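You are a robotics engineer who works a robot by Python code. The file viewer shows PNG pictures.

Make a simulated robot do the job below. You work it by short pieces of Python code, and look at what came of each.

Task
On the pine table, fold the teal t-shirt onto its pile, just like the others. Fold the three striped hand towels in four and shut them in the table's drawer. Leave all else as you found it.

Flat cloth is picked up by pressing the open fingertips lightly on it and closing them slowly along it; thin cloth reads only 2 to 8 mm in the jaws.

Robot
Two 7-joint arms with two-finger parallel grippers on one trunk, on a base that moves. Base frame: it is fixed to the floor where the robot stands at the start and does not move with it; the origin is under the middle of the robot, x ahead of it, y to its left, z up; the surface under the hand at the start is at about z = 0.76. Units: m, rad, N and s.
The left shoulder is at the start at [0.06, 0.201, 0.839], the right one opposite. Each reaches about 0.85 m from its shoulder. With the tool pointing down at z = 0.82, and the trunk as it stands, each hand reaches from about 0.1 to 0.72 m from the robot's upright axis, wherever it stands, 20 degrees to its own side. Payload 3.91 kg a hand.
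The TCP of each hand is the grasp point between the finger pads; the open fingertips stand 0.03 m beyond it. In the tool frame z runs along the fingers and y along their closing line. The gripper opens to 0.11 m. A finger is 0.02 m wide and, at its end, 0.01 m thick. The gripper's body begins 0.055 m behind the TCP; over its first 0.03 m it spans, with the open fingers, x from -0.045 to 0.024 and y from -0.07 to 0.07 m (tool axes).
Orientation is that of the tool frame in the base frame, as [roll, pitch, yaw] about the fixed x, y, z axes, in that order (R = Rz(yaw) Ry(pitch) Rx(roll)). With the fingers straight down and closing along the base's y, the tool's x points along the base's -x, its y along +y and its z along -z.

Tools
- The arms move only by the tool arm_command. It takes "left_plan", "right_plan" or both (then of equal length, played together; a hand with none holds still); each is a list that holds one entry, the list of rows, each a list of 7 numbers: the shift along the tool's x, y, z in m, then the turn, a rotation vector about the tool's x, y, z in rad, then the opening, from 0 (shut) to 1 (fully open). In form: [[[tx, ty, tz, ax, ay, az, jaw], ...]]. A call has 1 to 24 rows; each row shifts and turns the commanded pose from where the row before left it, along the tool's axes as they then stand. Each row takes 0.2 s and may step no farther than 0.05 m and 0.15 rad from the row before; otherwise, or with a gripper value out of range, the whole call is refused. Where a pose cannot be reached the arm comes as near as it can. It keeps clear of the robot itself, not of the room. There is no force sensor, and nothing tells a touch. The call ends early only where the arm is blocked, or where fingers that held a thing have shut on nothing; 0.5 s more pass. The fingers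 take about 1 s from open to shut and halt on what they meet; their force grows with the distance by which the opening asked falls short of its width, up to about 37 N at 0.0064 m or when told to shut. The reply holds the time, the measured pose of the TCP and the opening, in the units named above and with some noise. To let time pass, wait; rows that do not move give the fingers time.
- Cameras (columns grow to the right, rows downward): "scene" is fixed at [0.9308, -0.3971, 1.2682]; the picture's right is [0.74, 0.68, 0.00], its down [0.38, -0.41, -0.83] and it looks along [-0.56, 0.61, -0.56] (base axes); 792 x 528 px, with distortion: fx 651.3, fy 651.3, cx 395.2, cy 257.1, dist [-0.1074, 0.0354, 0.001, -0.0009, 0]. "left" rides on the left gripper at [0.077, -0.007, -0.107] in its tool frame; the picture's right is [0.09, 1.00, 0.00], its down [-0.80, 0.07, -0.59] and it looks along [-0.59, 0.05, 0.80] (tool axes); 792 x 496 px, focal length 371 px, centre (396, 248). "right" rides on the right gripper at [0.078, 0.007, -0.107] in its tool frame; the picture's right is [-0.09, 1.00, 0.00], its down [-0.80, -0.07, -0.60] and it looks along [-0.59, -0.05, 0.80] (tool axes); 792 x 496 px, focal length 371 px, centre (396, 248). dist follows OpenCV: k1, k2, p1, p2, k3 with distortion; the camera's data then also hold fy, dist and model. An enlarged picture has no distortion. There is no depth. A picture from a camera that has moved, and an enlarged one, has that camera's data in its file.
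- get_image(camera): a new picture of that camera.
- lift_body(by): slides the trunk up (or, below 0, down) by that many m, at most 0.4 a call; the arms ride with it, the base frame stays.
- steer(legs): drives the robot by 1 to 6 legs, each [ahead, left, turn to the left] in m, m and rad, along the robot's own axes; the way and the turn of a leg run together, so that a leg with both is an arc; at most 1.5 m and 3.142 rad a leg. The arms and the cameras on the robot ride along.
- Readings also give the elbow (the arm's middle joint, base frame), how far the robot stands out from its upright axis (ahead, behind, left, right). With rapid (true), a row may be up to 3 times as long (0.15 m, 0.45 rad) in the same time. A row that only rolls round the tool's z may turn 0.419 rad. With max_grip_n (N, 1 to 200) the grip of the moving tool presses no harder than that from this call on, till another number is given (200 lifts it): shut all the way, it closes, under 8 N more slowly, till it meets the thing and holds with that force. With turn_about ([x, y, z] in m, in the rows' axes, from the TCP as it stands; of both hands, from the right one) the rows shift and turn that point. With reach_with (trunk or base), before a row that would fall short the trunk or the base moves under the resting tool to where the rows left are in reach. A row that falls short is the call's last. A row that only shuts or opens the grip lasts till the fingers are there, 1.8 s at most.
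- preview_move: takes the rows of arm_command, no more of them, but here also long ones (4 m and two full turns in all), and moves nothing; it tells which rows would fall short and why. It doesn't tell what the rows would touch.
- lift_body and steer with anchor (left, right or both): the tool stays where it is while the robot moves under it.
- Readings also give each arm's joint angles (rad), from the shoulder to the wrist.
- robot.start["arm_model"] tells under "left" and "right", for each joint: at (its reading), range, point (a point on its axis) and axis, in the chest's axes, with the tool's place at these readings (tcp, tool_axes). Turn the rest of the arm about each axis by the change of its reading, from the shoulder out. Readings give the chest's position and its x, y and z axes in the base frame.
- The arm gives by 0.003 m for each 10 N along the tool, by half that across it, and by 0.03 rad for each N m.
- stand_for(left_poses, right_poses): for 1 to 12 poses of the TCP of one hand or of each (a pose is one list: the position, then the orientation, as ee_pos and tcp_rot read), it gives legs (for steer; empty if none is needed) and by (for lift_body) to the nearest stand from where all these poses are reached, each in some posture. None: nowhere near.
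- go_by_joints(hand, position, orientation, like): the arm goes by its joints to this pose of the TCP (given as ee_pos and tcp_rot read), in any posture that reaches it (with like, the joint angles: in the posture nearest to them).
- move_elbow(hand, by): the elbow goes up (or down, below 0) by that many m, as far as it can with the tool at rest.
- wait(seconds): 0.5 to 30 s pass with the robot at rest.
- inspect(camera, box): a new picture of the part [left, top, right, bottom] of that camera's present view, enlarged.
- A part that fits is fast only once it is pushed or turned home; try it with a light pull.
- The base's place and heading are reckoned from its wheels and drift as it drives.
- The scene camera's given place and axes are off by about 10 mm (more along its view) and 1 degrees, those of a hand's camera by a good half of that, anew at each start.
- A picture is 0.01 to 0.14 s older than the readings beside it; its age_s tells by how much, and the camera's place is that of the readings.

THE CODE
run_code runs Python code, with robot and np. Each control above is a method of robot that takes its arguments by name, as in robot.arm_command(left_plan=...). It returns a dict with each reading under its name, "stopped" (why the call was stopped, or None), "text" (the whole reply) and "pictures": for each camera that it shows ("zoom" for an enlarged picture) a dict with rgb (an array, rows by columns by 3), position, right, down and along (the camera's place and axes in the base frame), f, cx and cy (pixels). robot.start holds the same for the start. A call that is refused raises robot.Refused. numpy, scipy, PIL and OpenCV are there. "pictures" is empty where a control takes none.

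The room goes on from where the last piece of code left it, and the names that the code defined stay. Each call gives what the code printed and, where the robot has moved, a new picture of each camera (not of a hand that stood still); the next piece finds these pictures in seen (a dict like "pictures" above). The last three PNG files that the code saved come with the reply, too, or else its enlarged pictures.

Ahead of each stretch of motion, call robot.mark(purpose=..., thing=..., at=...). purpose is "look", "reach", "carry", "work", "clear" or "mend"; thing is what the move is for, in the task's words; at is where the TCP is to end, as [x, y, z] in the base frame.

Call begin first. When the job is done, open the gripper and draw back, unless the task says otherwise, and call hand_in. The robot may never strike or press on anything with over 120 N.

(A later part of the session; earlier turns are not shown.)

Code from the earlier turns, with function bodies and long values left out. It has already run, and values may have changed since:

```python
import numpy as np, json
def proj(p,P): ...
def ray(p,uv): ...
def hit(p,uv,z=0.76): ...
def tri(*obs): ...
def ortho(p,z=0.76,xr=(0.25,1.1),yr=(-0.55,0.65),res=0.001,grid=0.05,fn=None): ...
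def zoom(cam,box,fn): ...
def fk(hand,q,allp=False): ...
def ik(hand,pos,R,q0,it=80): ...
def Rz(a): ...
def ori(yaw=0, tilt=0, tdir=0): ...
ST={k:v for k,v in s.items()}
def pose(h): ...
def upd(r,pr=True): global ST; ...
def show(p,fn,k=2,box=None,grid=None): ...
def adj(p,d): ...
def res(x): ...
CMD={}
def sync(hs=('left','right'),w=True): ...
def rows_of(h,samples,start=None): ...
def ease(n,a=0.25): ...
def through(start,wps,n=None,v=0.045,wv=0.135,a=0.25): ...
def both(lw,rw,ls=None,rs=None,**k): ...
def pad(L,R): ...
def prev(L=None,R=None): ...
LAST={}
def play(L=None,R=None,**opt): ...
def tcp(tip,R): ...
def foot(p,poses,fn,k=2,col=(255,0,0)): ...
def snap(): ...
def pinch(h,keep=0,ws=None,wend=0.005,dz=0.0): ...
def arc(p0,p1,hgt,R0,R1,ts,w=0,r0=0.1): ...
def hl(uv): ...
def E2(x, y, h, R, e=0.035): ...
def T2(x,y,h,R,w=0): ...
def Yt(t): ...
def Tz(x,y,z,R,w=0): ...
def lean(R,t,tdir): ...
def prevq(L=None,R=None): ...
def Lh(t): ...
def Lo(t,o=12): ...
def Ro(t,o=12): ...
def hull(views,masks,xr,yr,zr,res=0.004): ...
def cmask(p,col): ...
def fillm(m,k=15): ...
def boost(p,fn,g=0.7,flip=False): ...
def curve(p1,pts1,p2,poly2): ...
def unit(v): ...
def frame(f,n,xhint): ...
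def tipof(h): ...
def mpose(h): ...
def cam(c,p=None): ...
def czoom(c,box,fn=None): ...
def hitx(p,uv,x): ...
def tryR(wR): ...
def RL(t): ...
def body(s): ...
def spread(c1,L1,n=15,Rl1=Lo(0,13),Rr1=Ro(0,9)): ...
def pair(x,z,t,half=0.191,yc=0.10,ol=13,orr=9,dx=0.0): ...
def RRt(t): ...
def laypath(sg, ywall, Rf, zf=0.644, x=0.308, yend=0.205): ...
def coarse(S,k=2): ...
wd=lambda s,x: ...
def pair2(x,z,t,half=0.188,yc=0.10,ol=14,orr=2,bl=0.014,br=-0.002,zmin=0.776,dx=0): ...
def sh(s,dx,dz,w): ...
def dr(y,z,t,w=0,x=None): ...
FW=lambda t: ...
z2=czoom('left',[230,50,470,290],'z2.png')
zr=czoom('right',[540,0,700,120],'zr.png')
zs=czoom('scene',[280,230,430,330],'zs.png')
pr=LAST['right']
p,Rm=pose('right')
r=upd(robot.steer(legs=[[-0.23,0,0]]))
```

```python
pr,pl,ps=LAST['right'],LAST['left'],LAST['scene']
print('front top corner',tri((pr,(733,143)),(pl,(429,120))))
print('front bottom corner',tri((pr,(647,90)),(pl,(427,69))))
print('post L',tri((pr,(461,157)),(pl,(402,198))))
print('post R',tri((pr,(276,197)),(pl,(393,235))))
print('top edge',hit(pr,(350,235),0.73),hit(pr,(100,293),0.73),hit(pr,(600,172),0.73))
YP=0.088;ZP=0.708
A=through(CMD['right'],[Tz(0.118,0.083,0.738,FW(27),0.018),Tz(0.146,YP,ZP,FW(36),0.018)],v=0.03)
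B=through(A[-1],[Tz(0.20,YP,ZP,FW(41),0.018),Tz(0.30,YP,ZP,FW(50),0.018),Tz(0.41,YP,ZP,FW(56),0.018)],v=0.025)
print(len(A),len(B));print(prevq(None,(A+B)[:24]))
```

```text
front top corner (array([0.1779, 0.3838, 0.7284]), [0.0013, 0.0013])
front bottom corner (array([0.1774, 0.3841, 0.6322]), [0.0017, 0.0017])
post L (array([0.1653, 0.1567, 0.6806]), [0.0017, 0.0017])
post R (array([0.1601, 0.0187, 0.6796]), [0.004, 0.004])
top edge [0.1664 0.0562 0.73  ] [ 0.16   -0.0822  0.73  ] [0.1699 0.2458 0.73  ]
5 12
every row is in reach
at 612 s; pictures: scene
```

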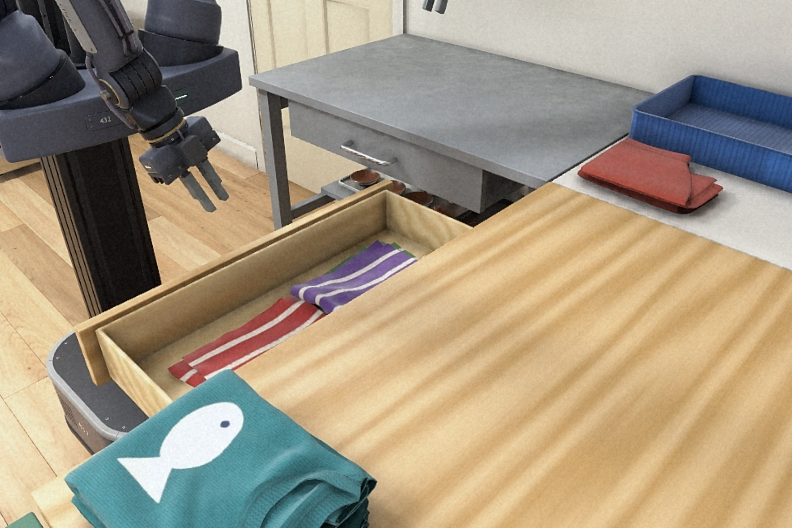

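```python
A=through(CMD['right'],[Tz(0.120,0.083,0.738,FW(29),0.018),Tz(0.148,YP,ZP,FW(38),0.018)],v=0.03)
B=through(A[-1],[Tz(0.20,YP,ZP,FW(46),0.018),Tz(0.30,YP,ZP,FW(59),0.018),Tz(0.405,YP,ZP,FW(68),0.018)],v=0.022)
t=prevq(None,(A+B)[:24]);print(len(A),len(B),t)
if 'every row' in t:
    robot.mark(purpose='reach',thing="the table's drawer",at=[float(v) for v in A[-1][0]])
    r=play(None,A);print(ST['right_joint angles'])
    snap();z=czoom('scene',[130,130,330,300],'z.png')
```

```text
6 13 every row is in reach
t 614.1 stop None | L [0.125, 0.5898, 1.0259] 0.0199 | R [0.1281, 0.0884, 0.7326] 0.0188
   right err mm [-1.4  0.4  1. ] rot [-0.1 -0.1  0. ]
[-0.782, 1.491, -0.239, 1.969, 0.686, -0.737, 0.054]
at 614 s; pictures: scene, right, z.png
```

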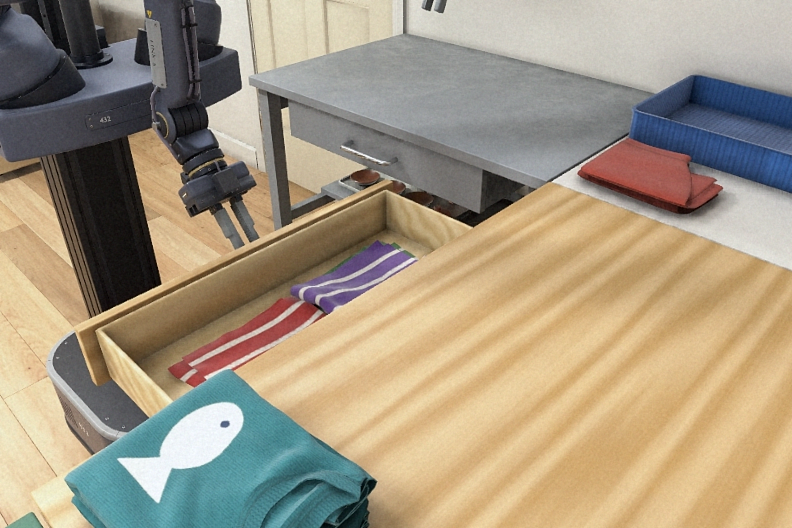

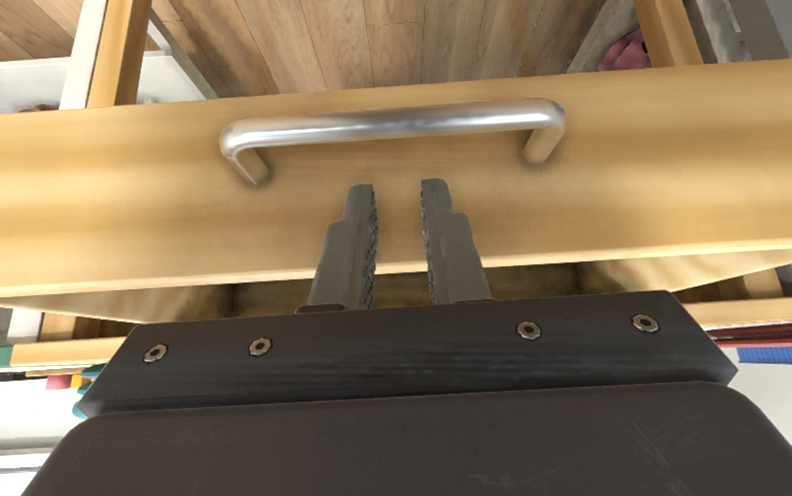

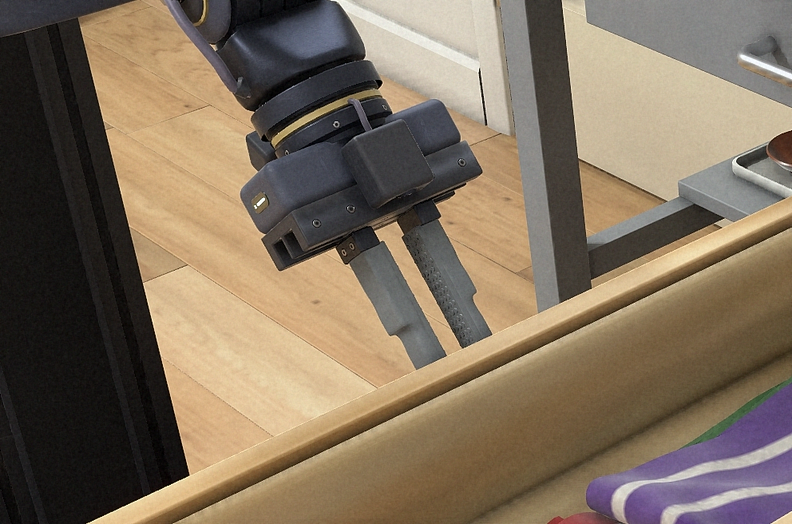

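```python
robot.mark(purpose='work',thing="the table's drawer",at=[float(v) for v in B[-1][0]])
r=play(None,B);print(ST['right_joint angles'])
snap();p,Rm=pose('right');print('tip',p+0.03*Rm[:,2])
zl=czoom('left',[400,30,640,330],'zl.png')
```

```text
t 617.0 stop None | L [0.125, 0.5897, 1.0259] 0.0199 | R [0.3683, 0.0849, 0.7168] 0.0194
   right err mm [-8.9 -3.1 -2.4] rot [-0.1  0.8 -0.8]
[-0.562, 1.803, -0.489, 1.194, 0.682, -0.789, -0.059]
tip [0.396  0.0845 0.7052]
at 617 s; pictures: scene, right, zl.png
```

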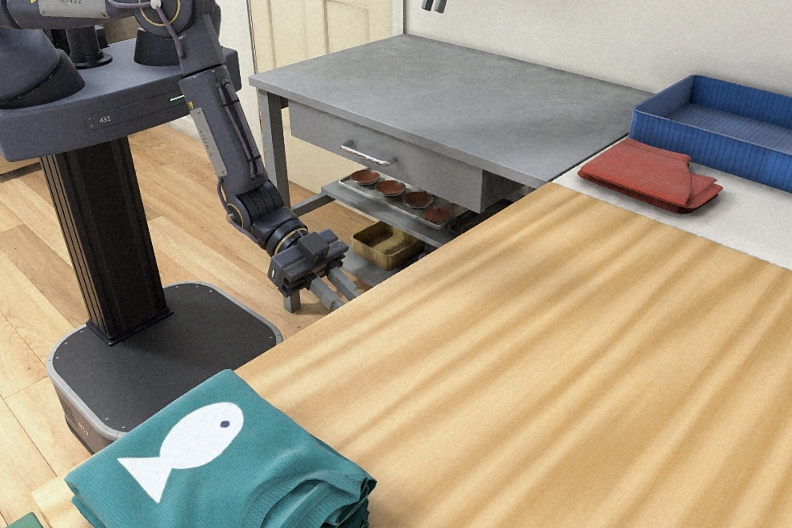

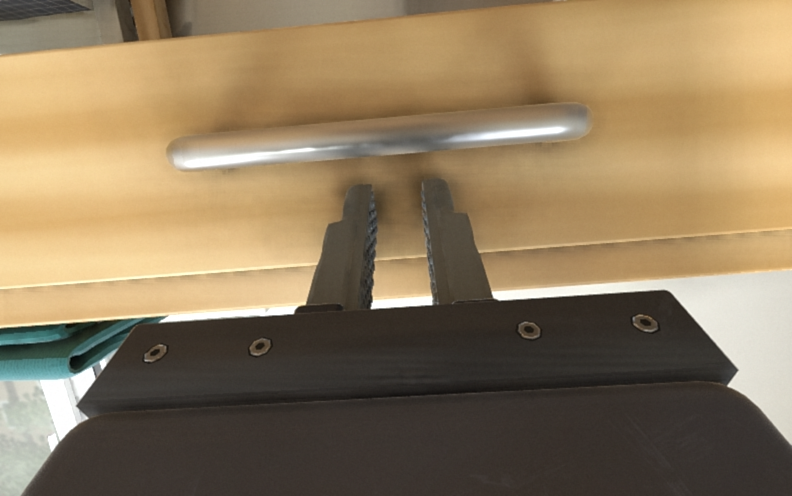

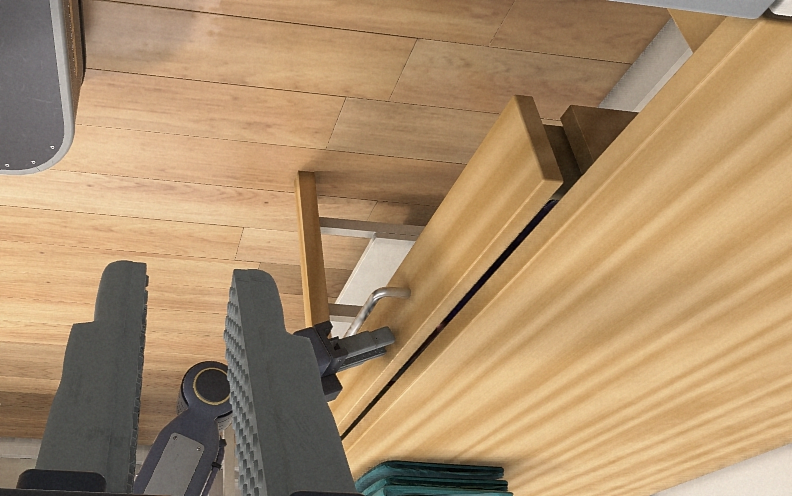

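```python
for nm,uv,zz in [('panel front bottom',(515,96),0.632),('panel back bottom',(533,97),0.632),('housing front bottom',(572,106),0.632),('housing front bottom inner',(561,119),0.632),('panel front top',(545,180),0.729),('panel back top',(563,181),0.729),('table edge low',(580,181),0.732),('table edge top',(600,181),0.756)]:
    print(nm,np.round(hit(zl,uv,zz),4))
zl2=czoom('left',[500,55,590,135],'zl.png')
```

```text
panel front bottom [0.4092 0.3766 0.632 ]
panel back bottom [0.4248 0.3771 0.632 ]
housing front bottom [0.4628 0.3717 0.632 ]
housing front bottom inner [0.4616 0.3579 0.632 ]
panel front top [0.4099 0.3765 0.729 ]
panel back top [0.4242 0.3769 0.729 ]
table edge low [0.4343 0.3809 0.732 ]
table edge top [0.4268 0.4042 0.756 ]
at 617 s; pictures: zl.png
```

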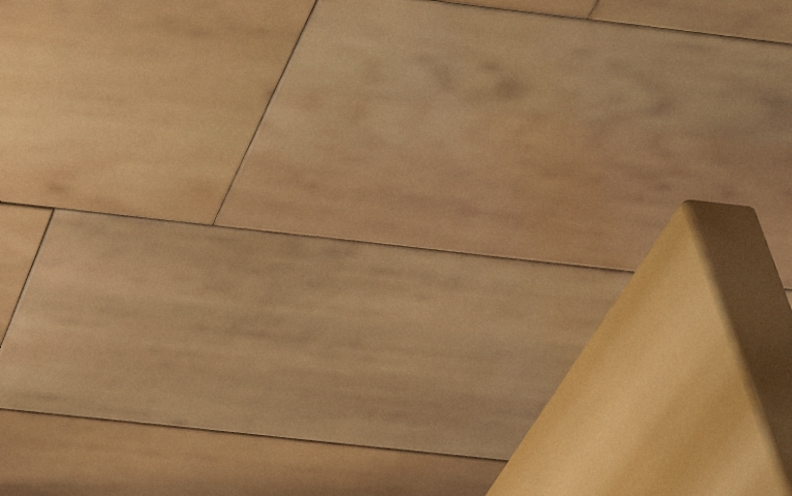

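```python
S=[Tz(x,YP,ZP,FW(68),0.018) for x in (0.412,0.420,0.427,0.433,0.438)]
robot.mark(purpose='work',thing="the table's drawer",at=[float(v) for v in S[-1][0]])
r=play(None,S)
snap();p,Rm=pose('right');print('tip',p+0.03*Rm[:,2])
zl=czoom('left',[520,50,660,190],'zl.png')
```

```text
t 618.2 stop None | L [0.1246, 0.5897, 1.026] 0.0199 | R [0.4002, 0.0851, 0.717] 0.0194
   right err mm [-10.   -2.9  -2.2] rot [-0.1  0.8 -0.8]
tip [0.4279 0.0847 0.7054]
at 618 s; pictures: scene, right, zl.png
```

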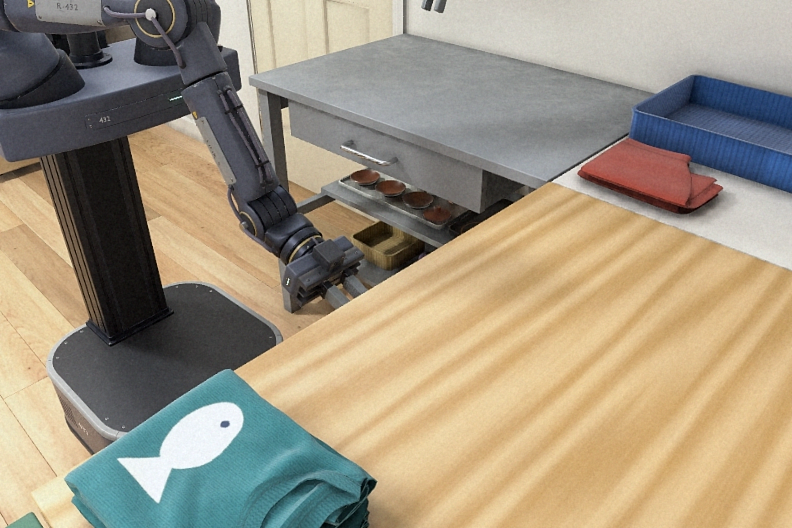

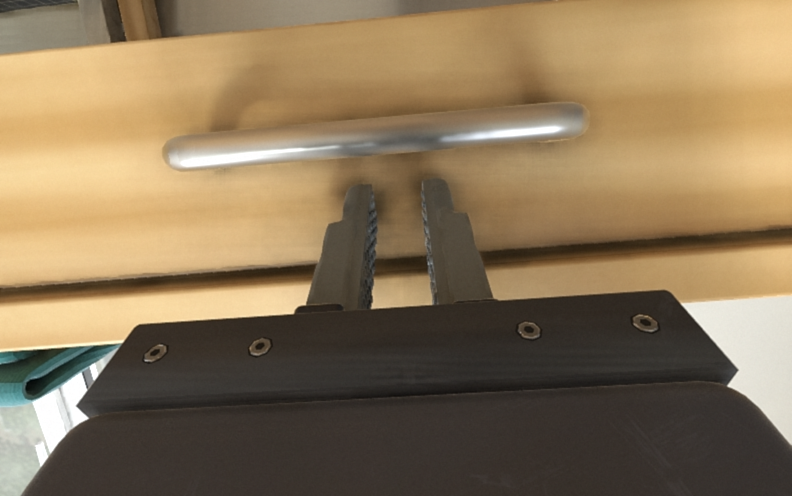

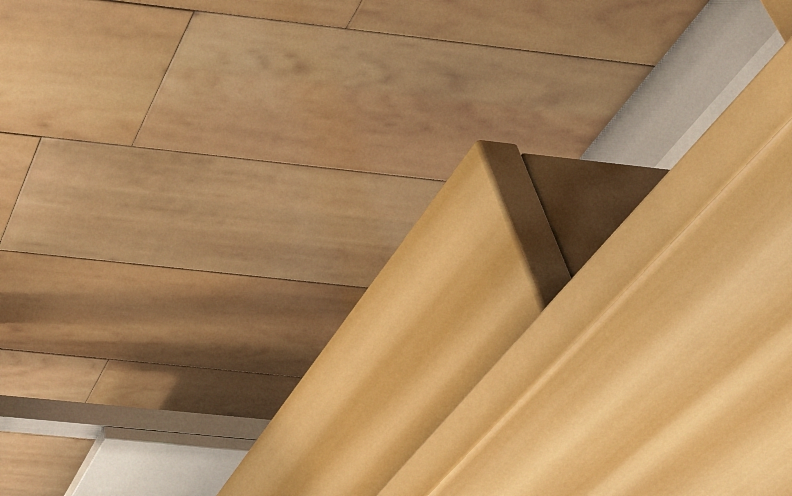

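```python
S=[Tz(x,YP,ZP,FW(68),0.018) for x in (0.4405,0.443)]
robot.mark(purpose='work',thing="the table's drawer",at=[float(v) for v in S[-1][0]])
r=play(None,S)
snap();p,Rm=pose('right');print('tip',p+0.03*Rm[:,2])
zl=czoom('left',[520,50,660,190],'zl.png')
```

```text
t 619.0 stop None | L [0.1236, 0.5896, 1.0264] 0.0199 | R [0.4003, 0.0852, 0.717] 0.0194
   right err mm [-14.9  -2.8  -2.2] rot [-0.2  0.8 -1.1]
tip [0.428  0.0846 0.7054]
at 619 s; pictures: scene, zl.png
```

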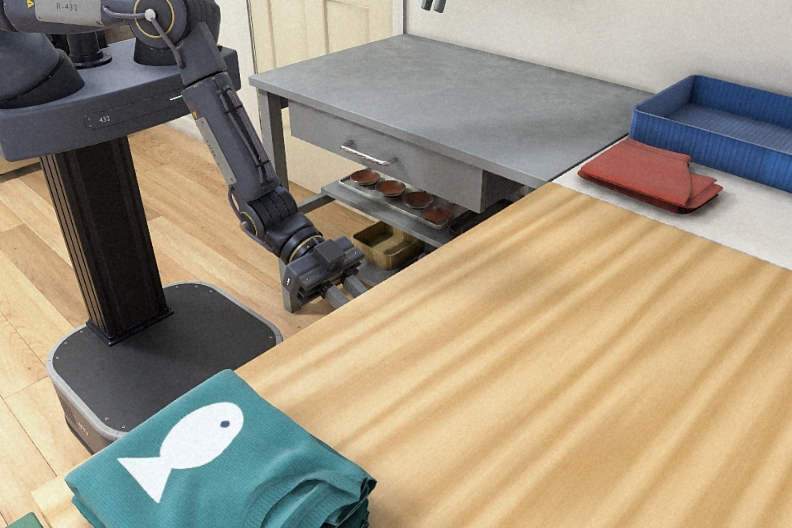

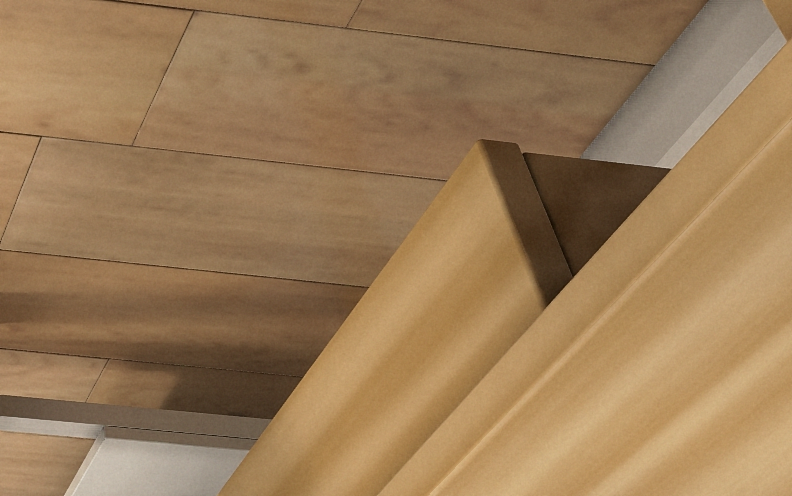

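```python
S=through(CMD['right'],[Tz(0.405,YP,ZP+0.002,FW(68),0.018),Tz(0.355,0.082,0.735,FW(63),0.04),Tz(0.29,0.05,0.82,FW(52),0.10)],v=0.035)
l0=CMD['left'];Ls=[(l0[0],l0[1],s[2] if s[2]>0.02 else 0.02) for s in S]
t=prevq(Ls,S);print(len(S),t)
if 'every row' in t:
    robot.mark(purpose='clear',thing="the table's drawer",at=[float(v) for v in S[-1][0]])
    r=play(Ls,S);snap()
    zl=czoom('left',[520,50,660,190],'zl.png')
    zs=czoom('scene',[30,340,400,528],'zs.png')
```

```text
7 every row is in reach
t 621.6 stop None | L [0.1253, 0.5892, 1.0261] 0.0997 | R [0.2649, 0.0499, 0.8393] 0.1
   left err mm [-1.9 -0.4  1. ] rot [-0.1  0.  -0. ]
   right err mm [-1.5 -0.1  0.8] rot [-0.1 -0.2  0.2]
at 622 s; pictures: scene, right, left, zl.png, zs.png
```

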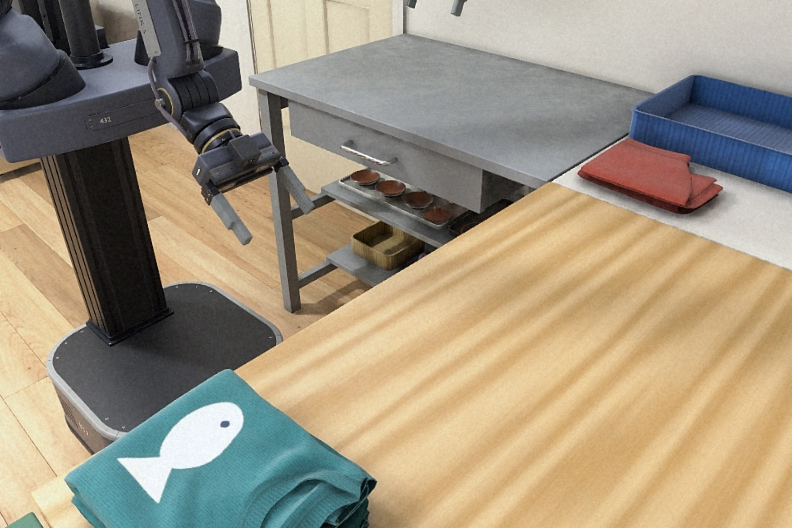

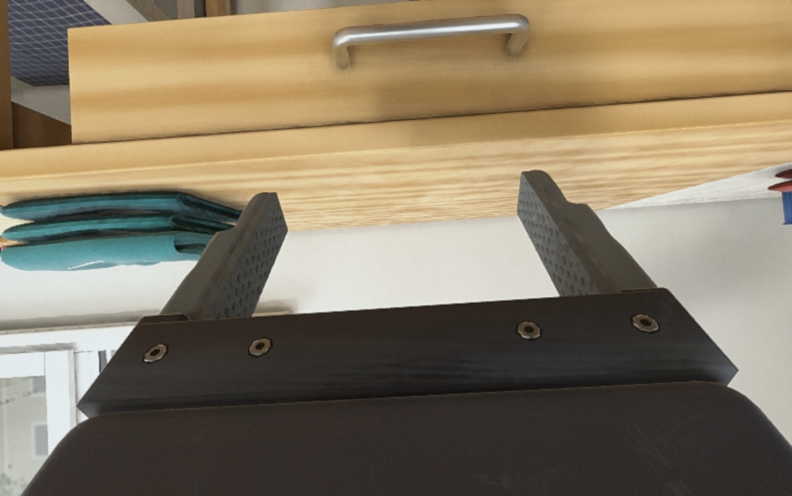

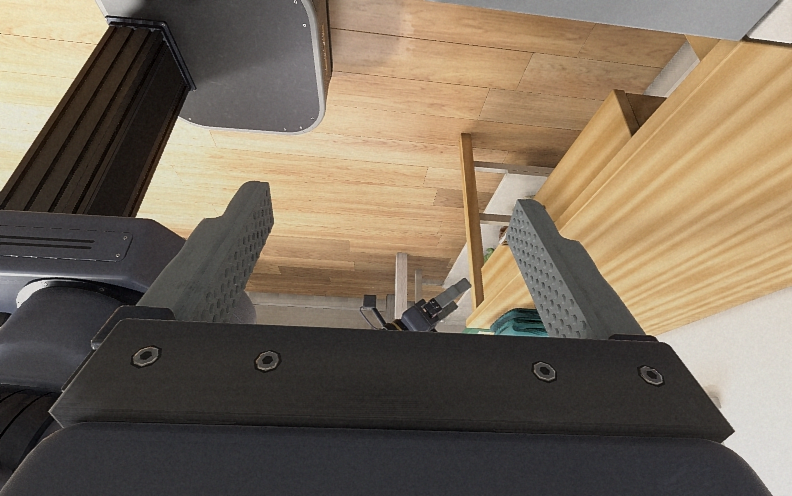

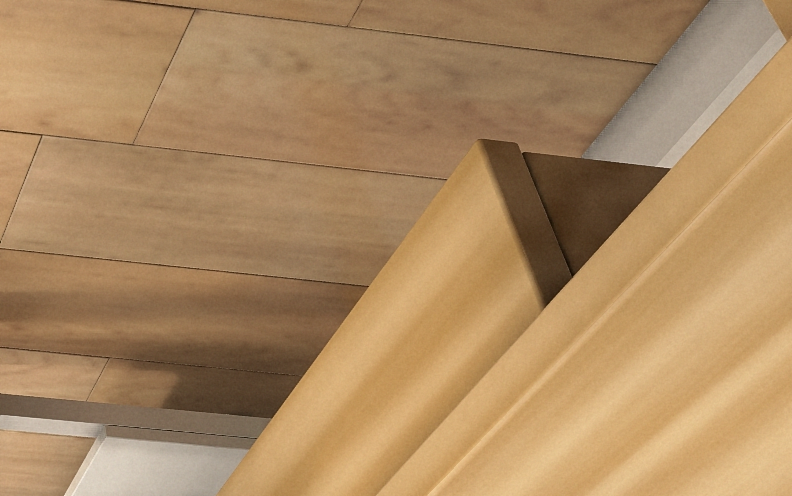

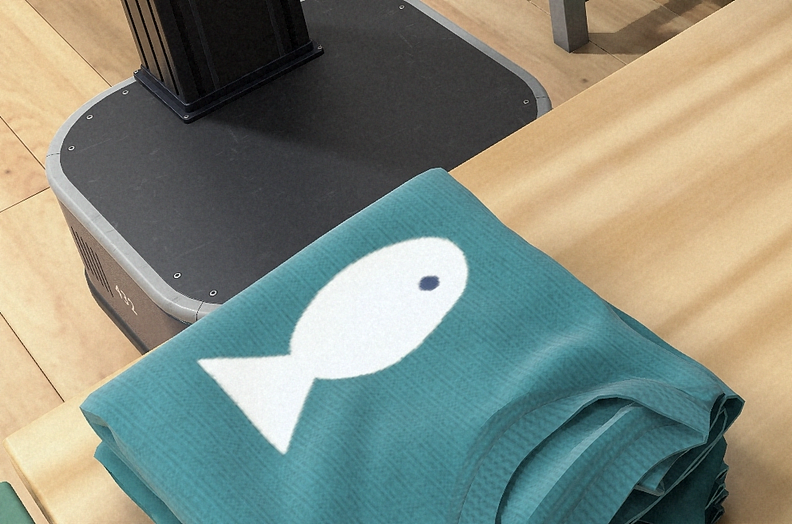

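Request:
hand_in()

```text
Handed in.
```

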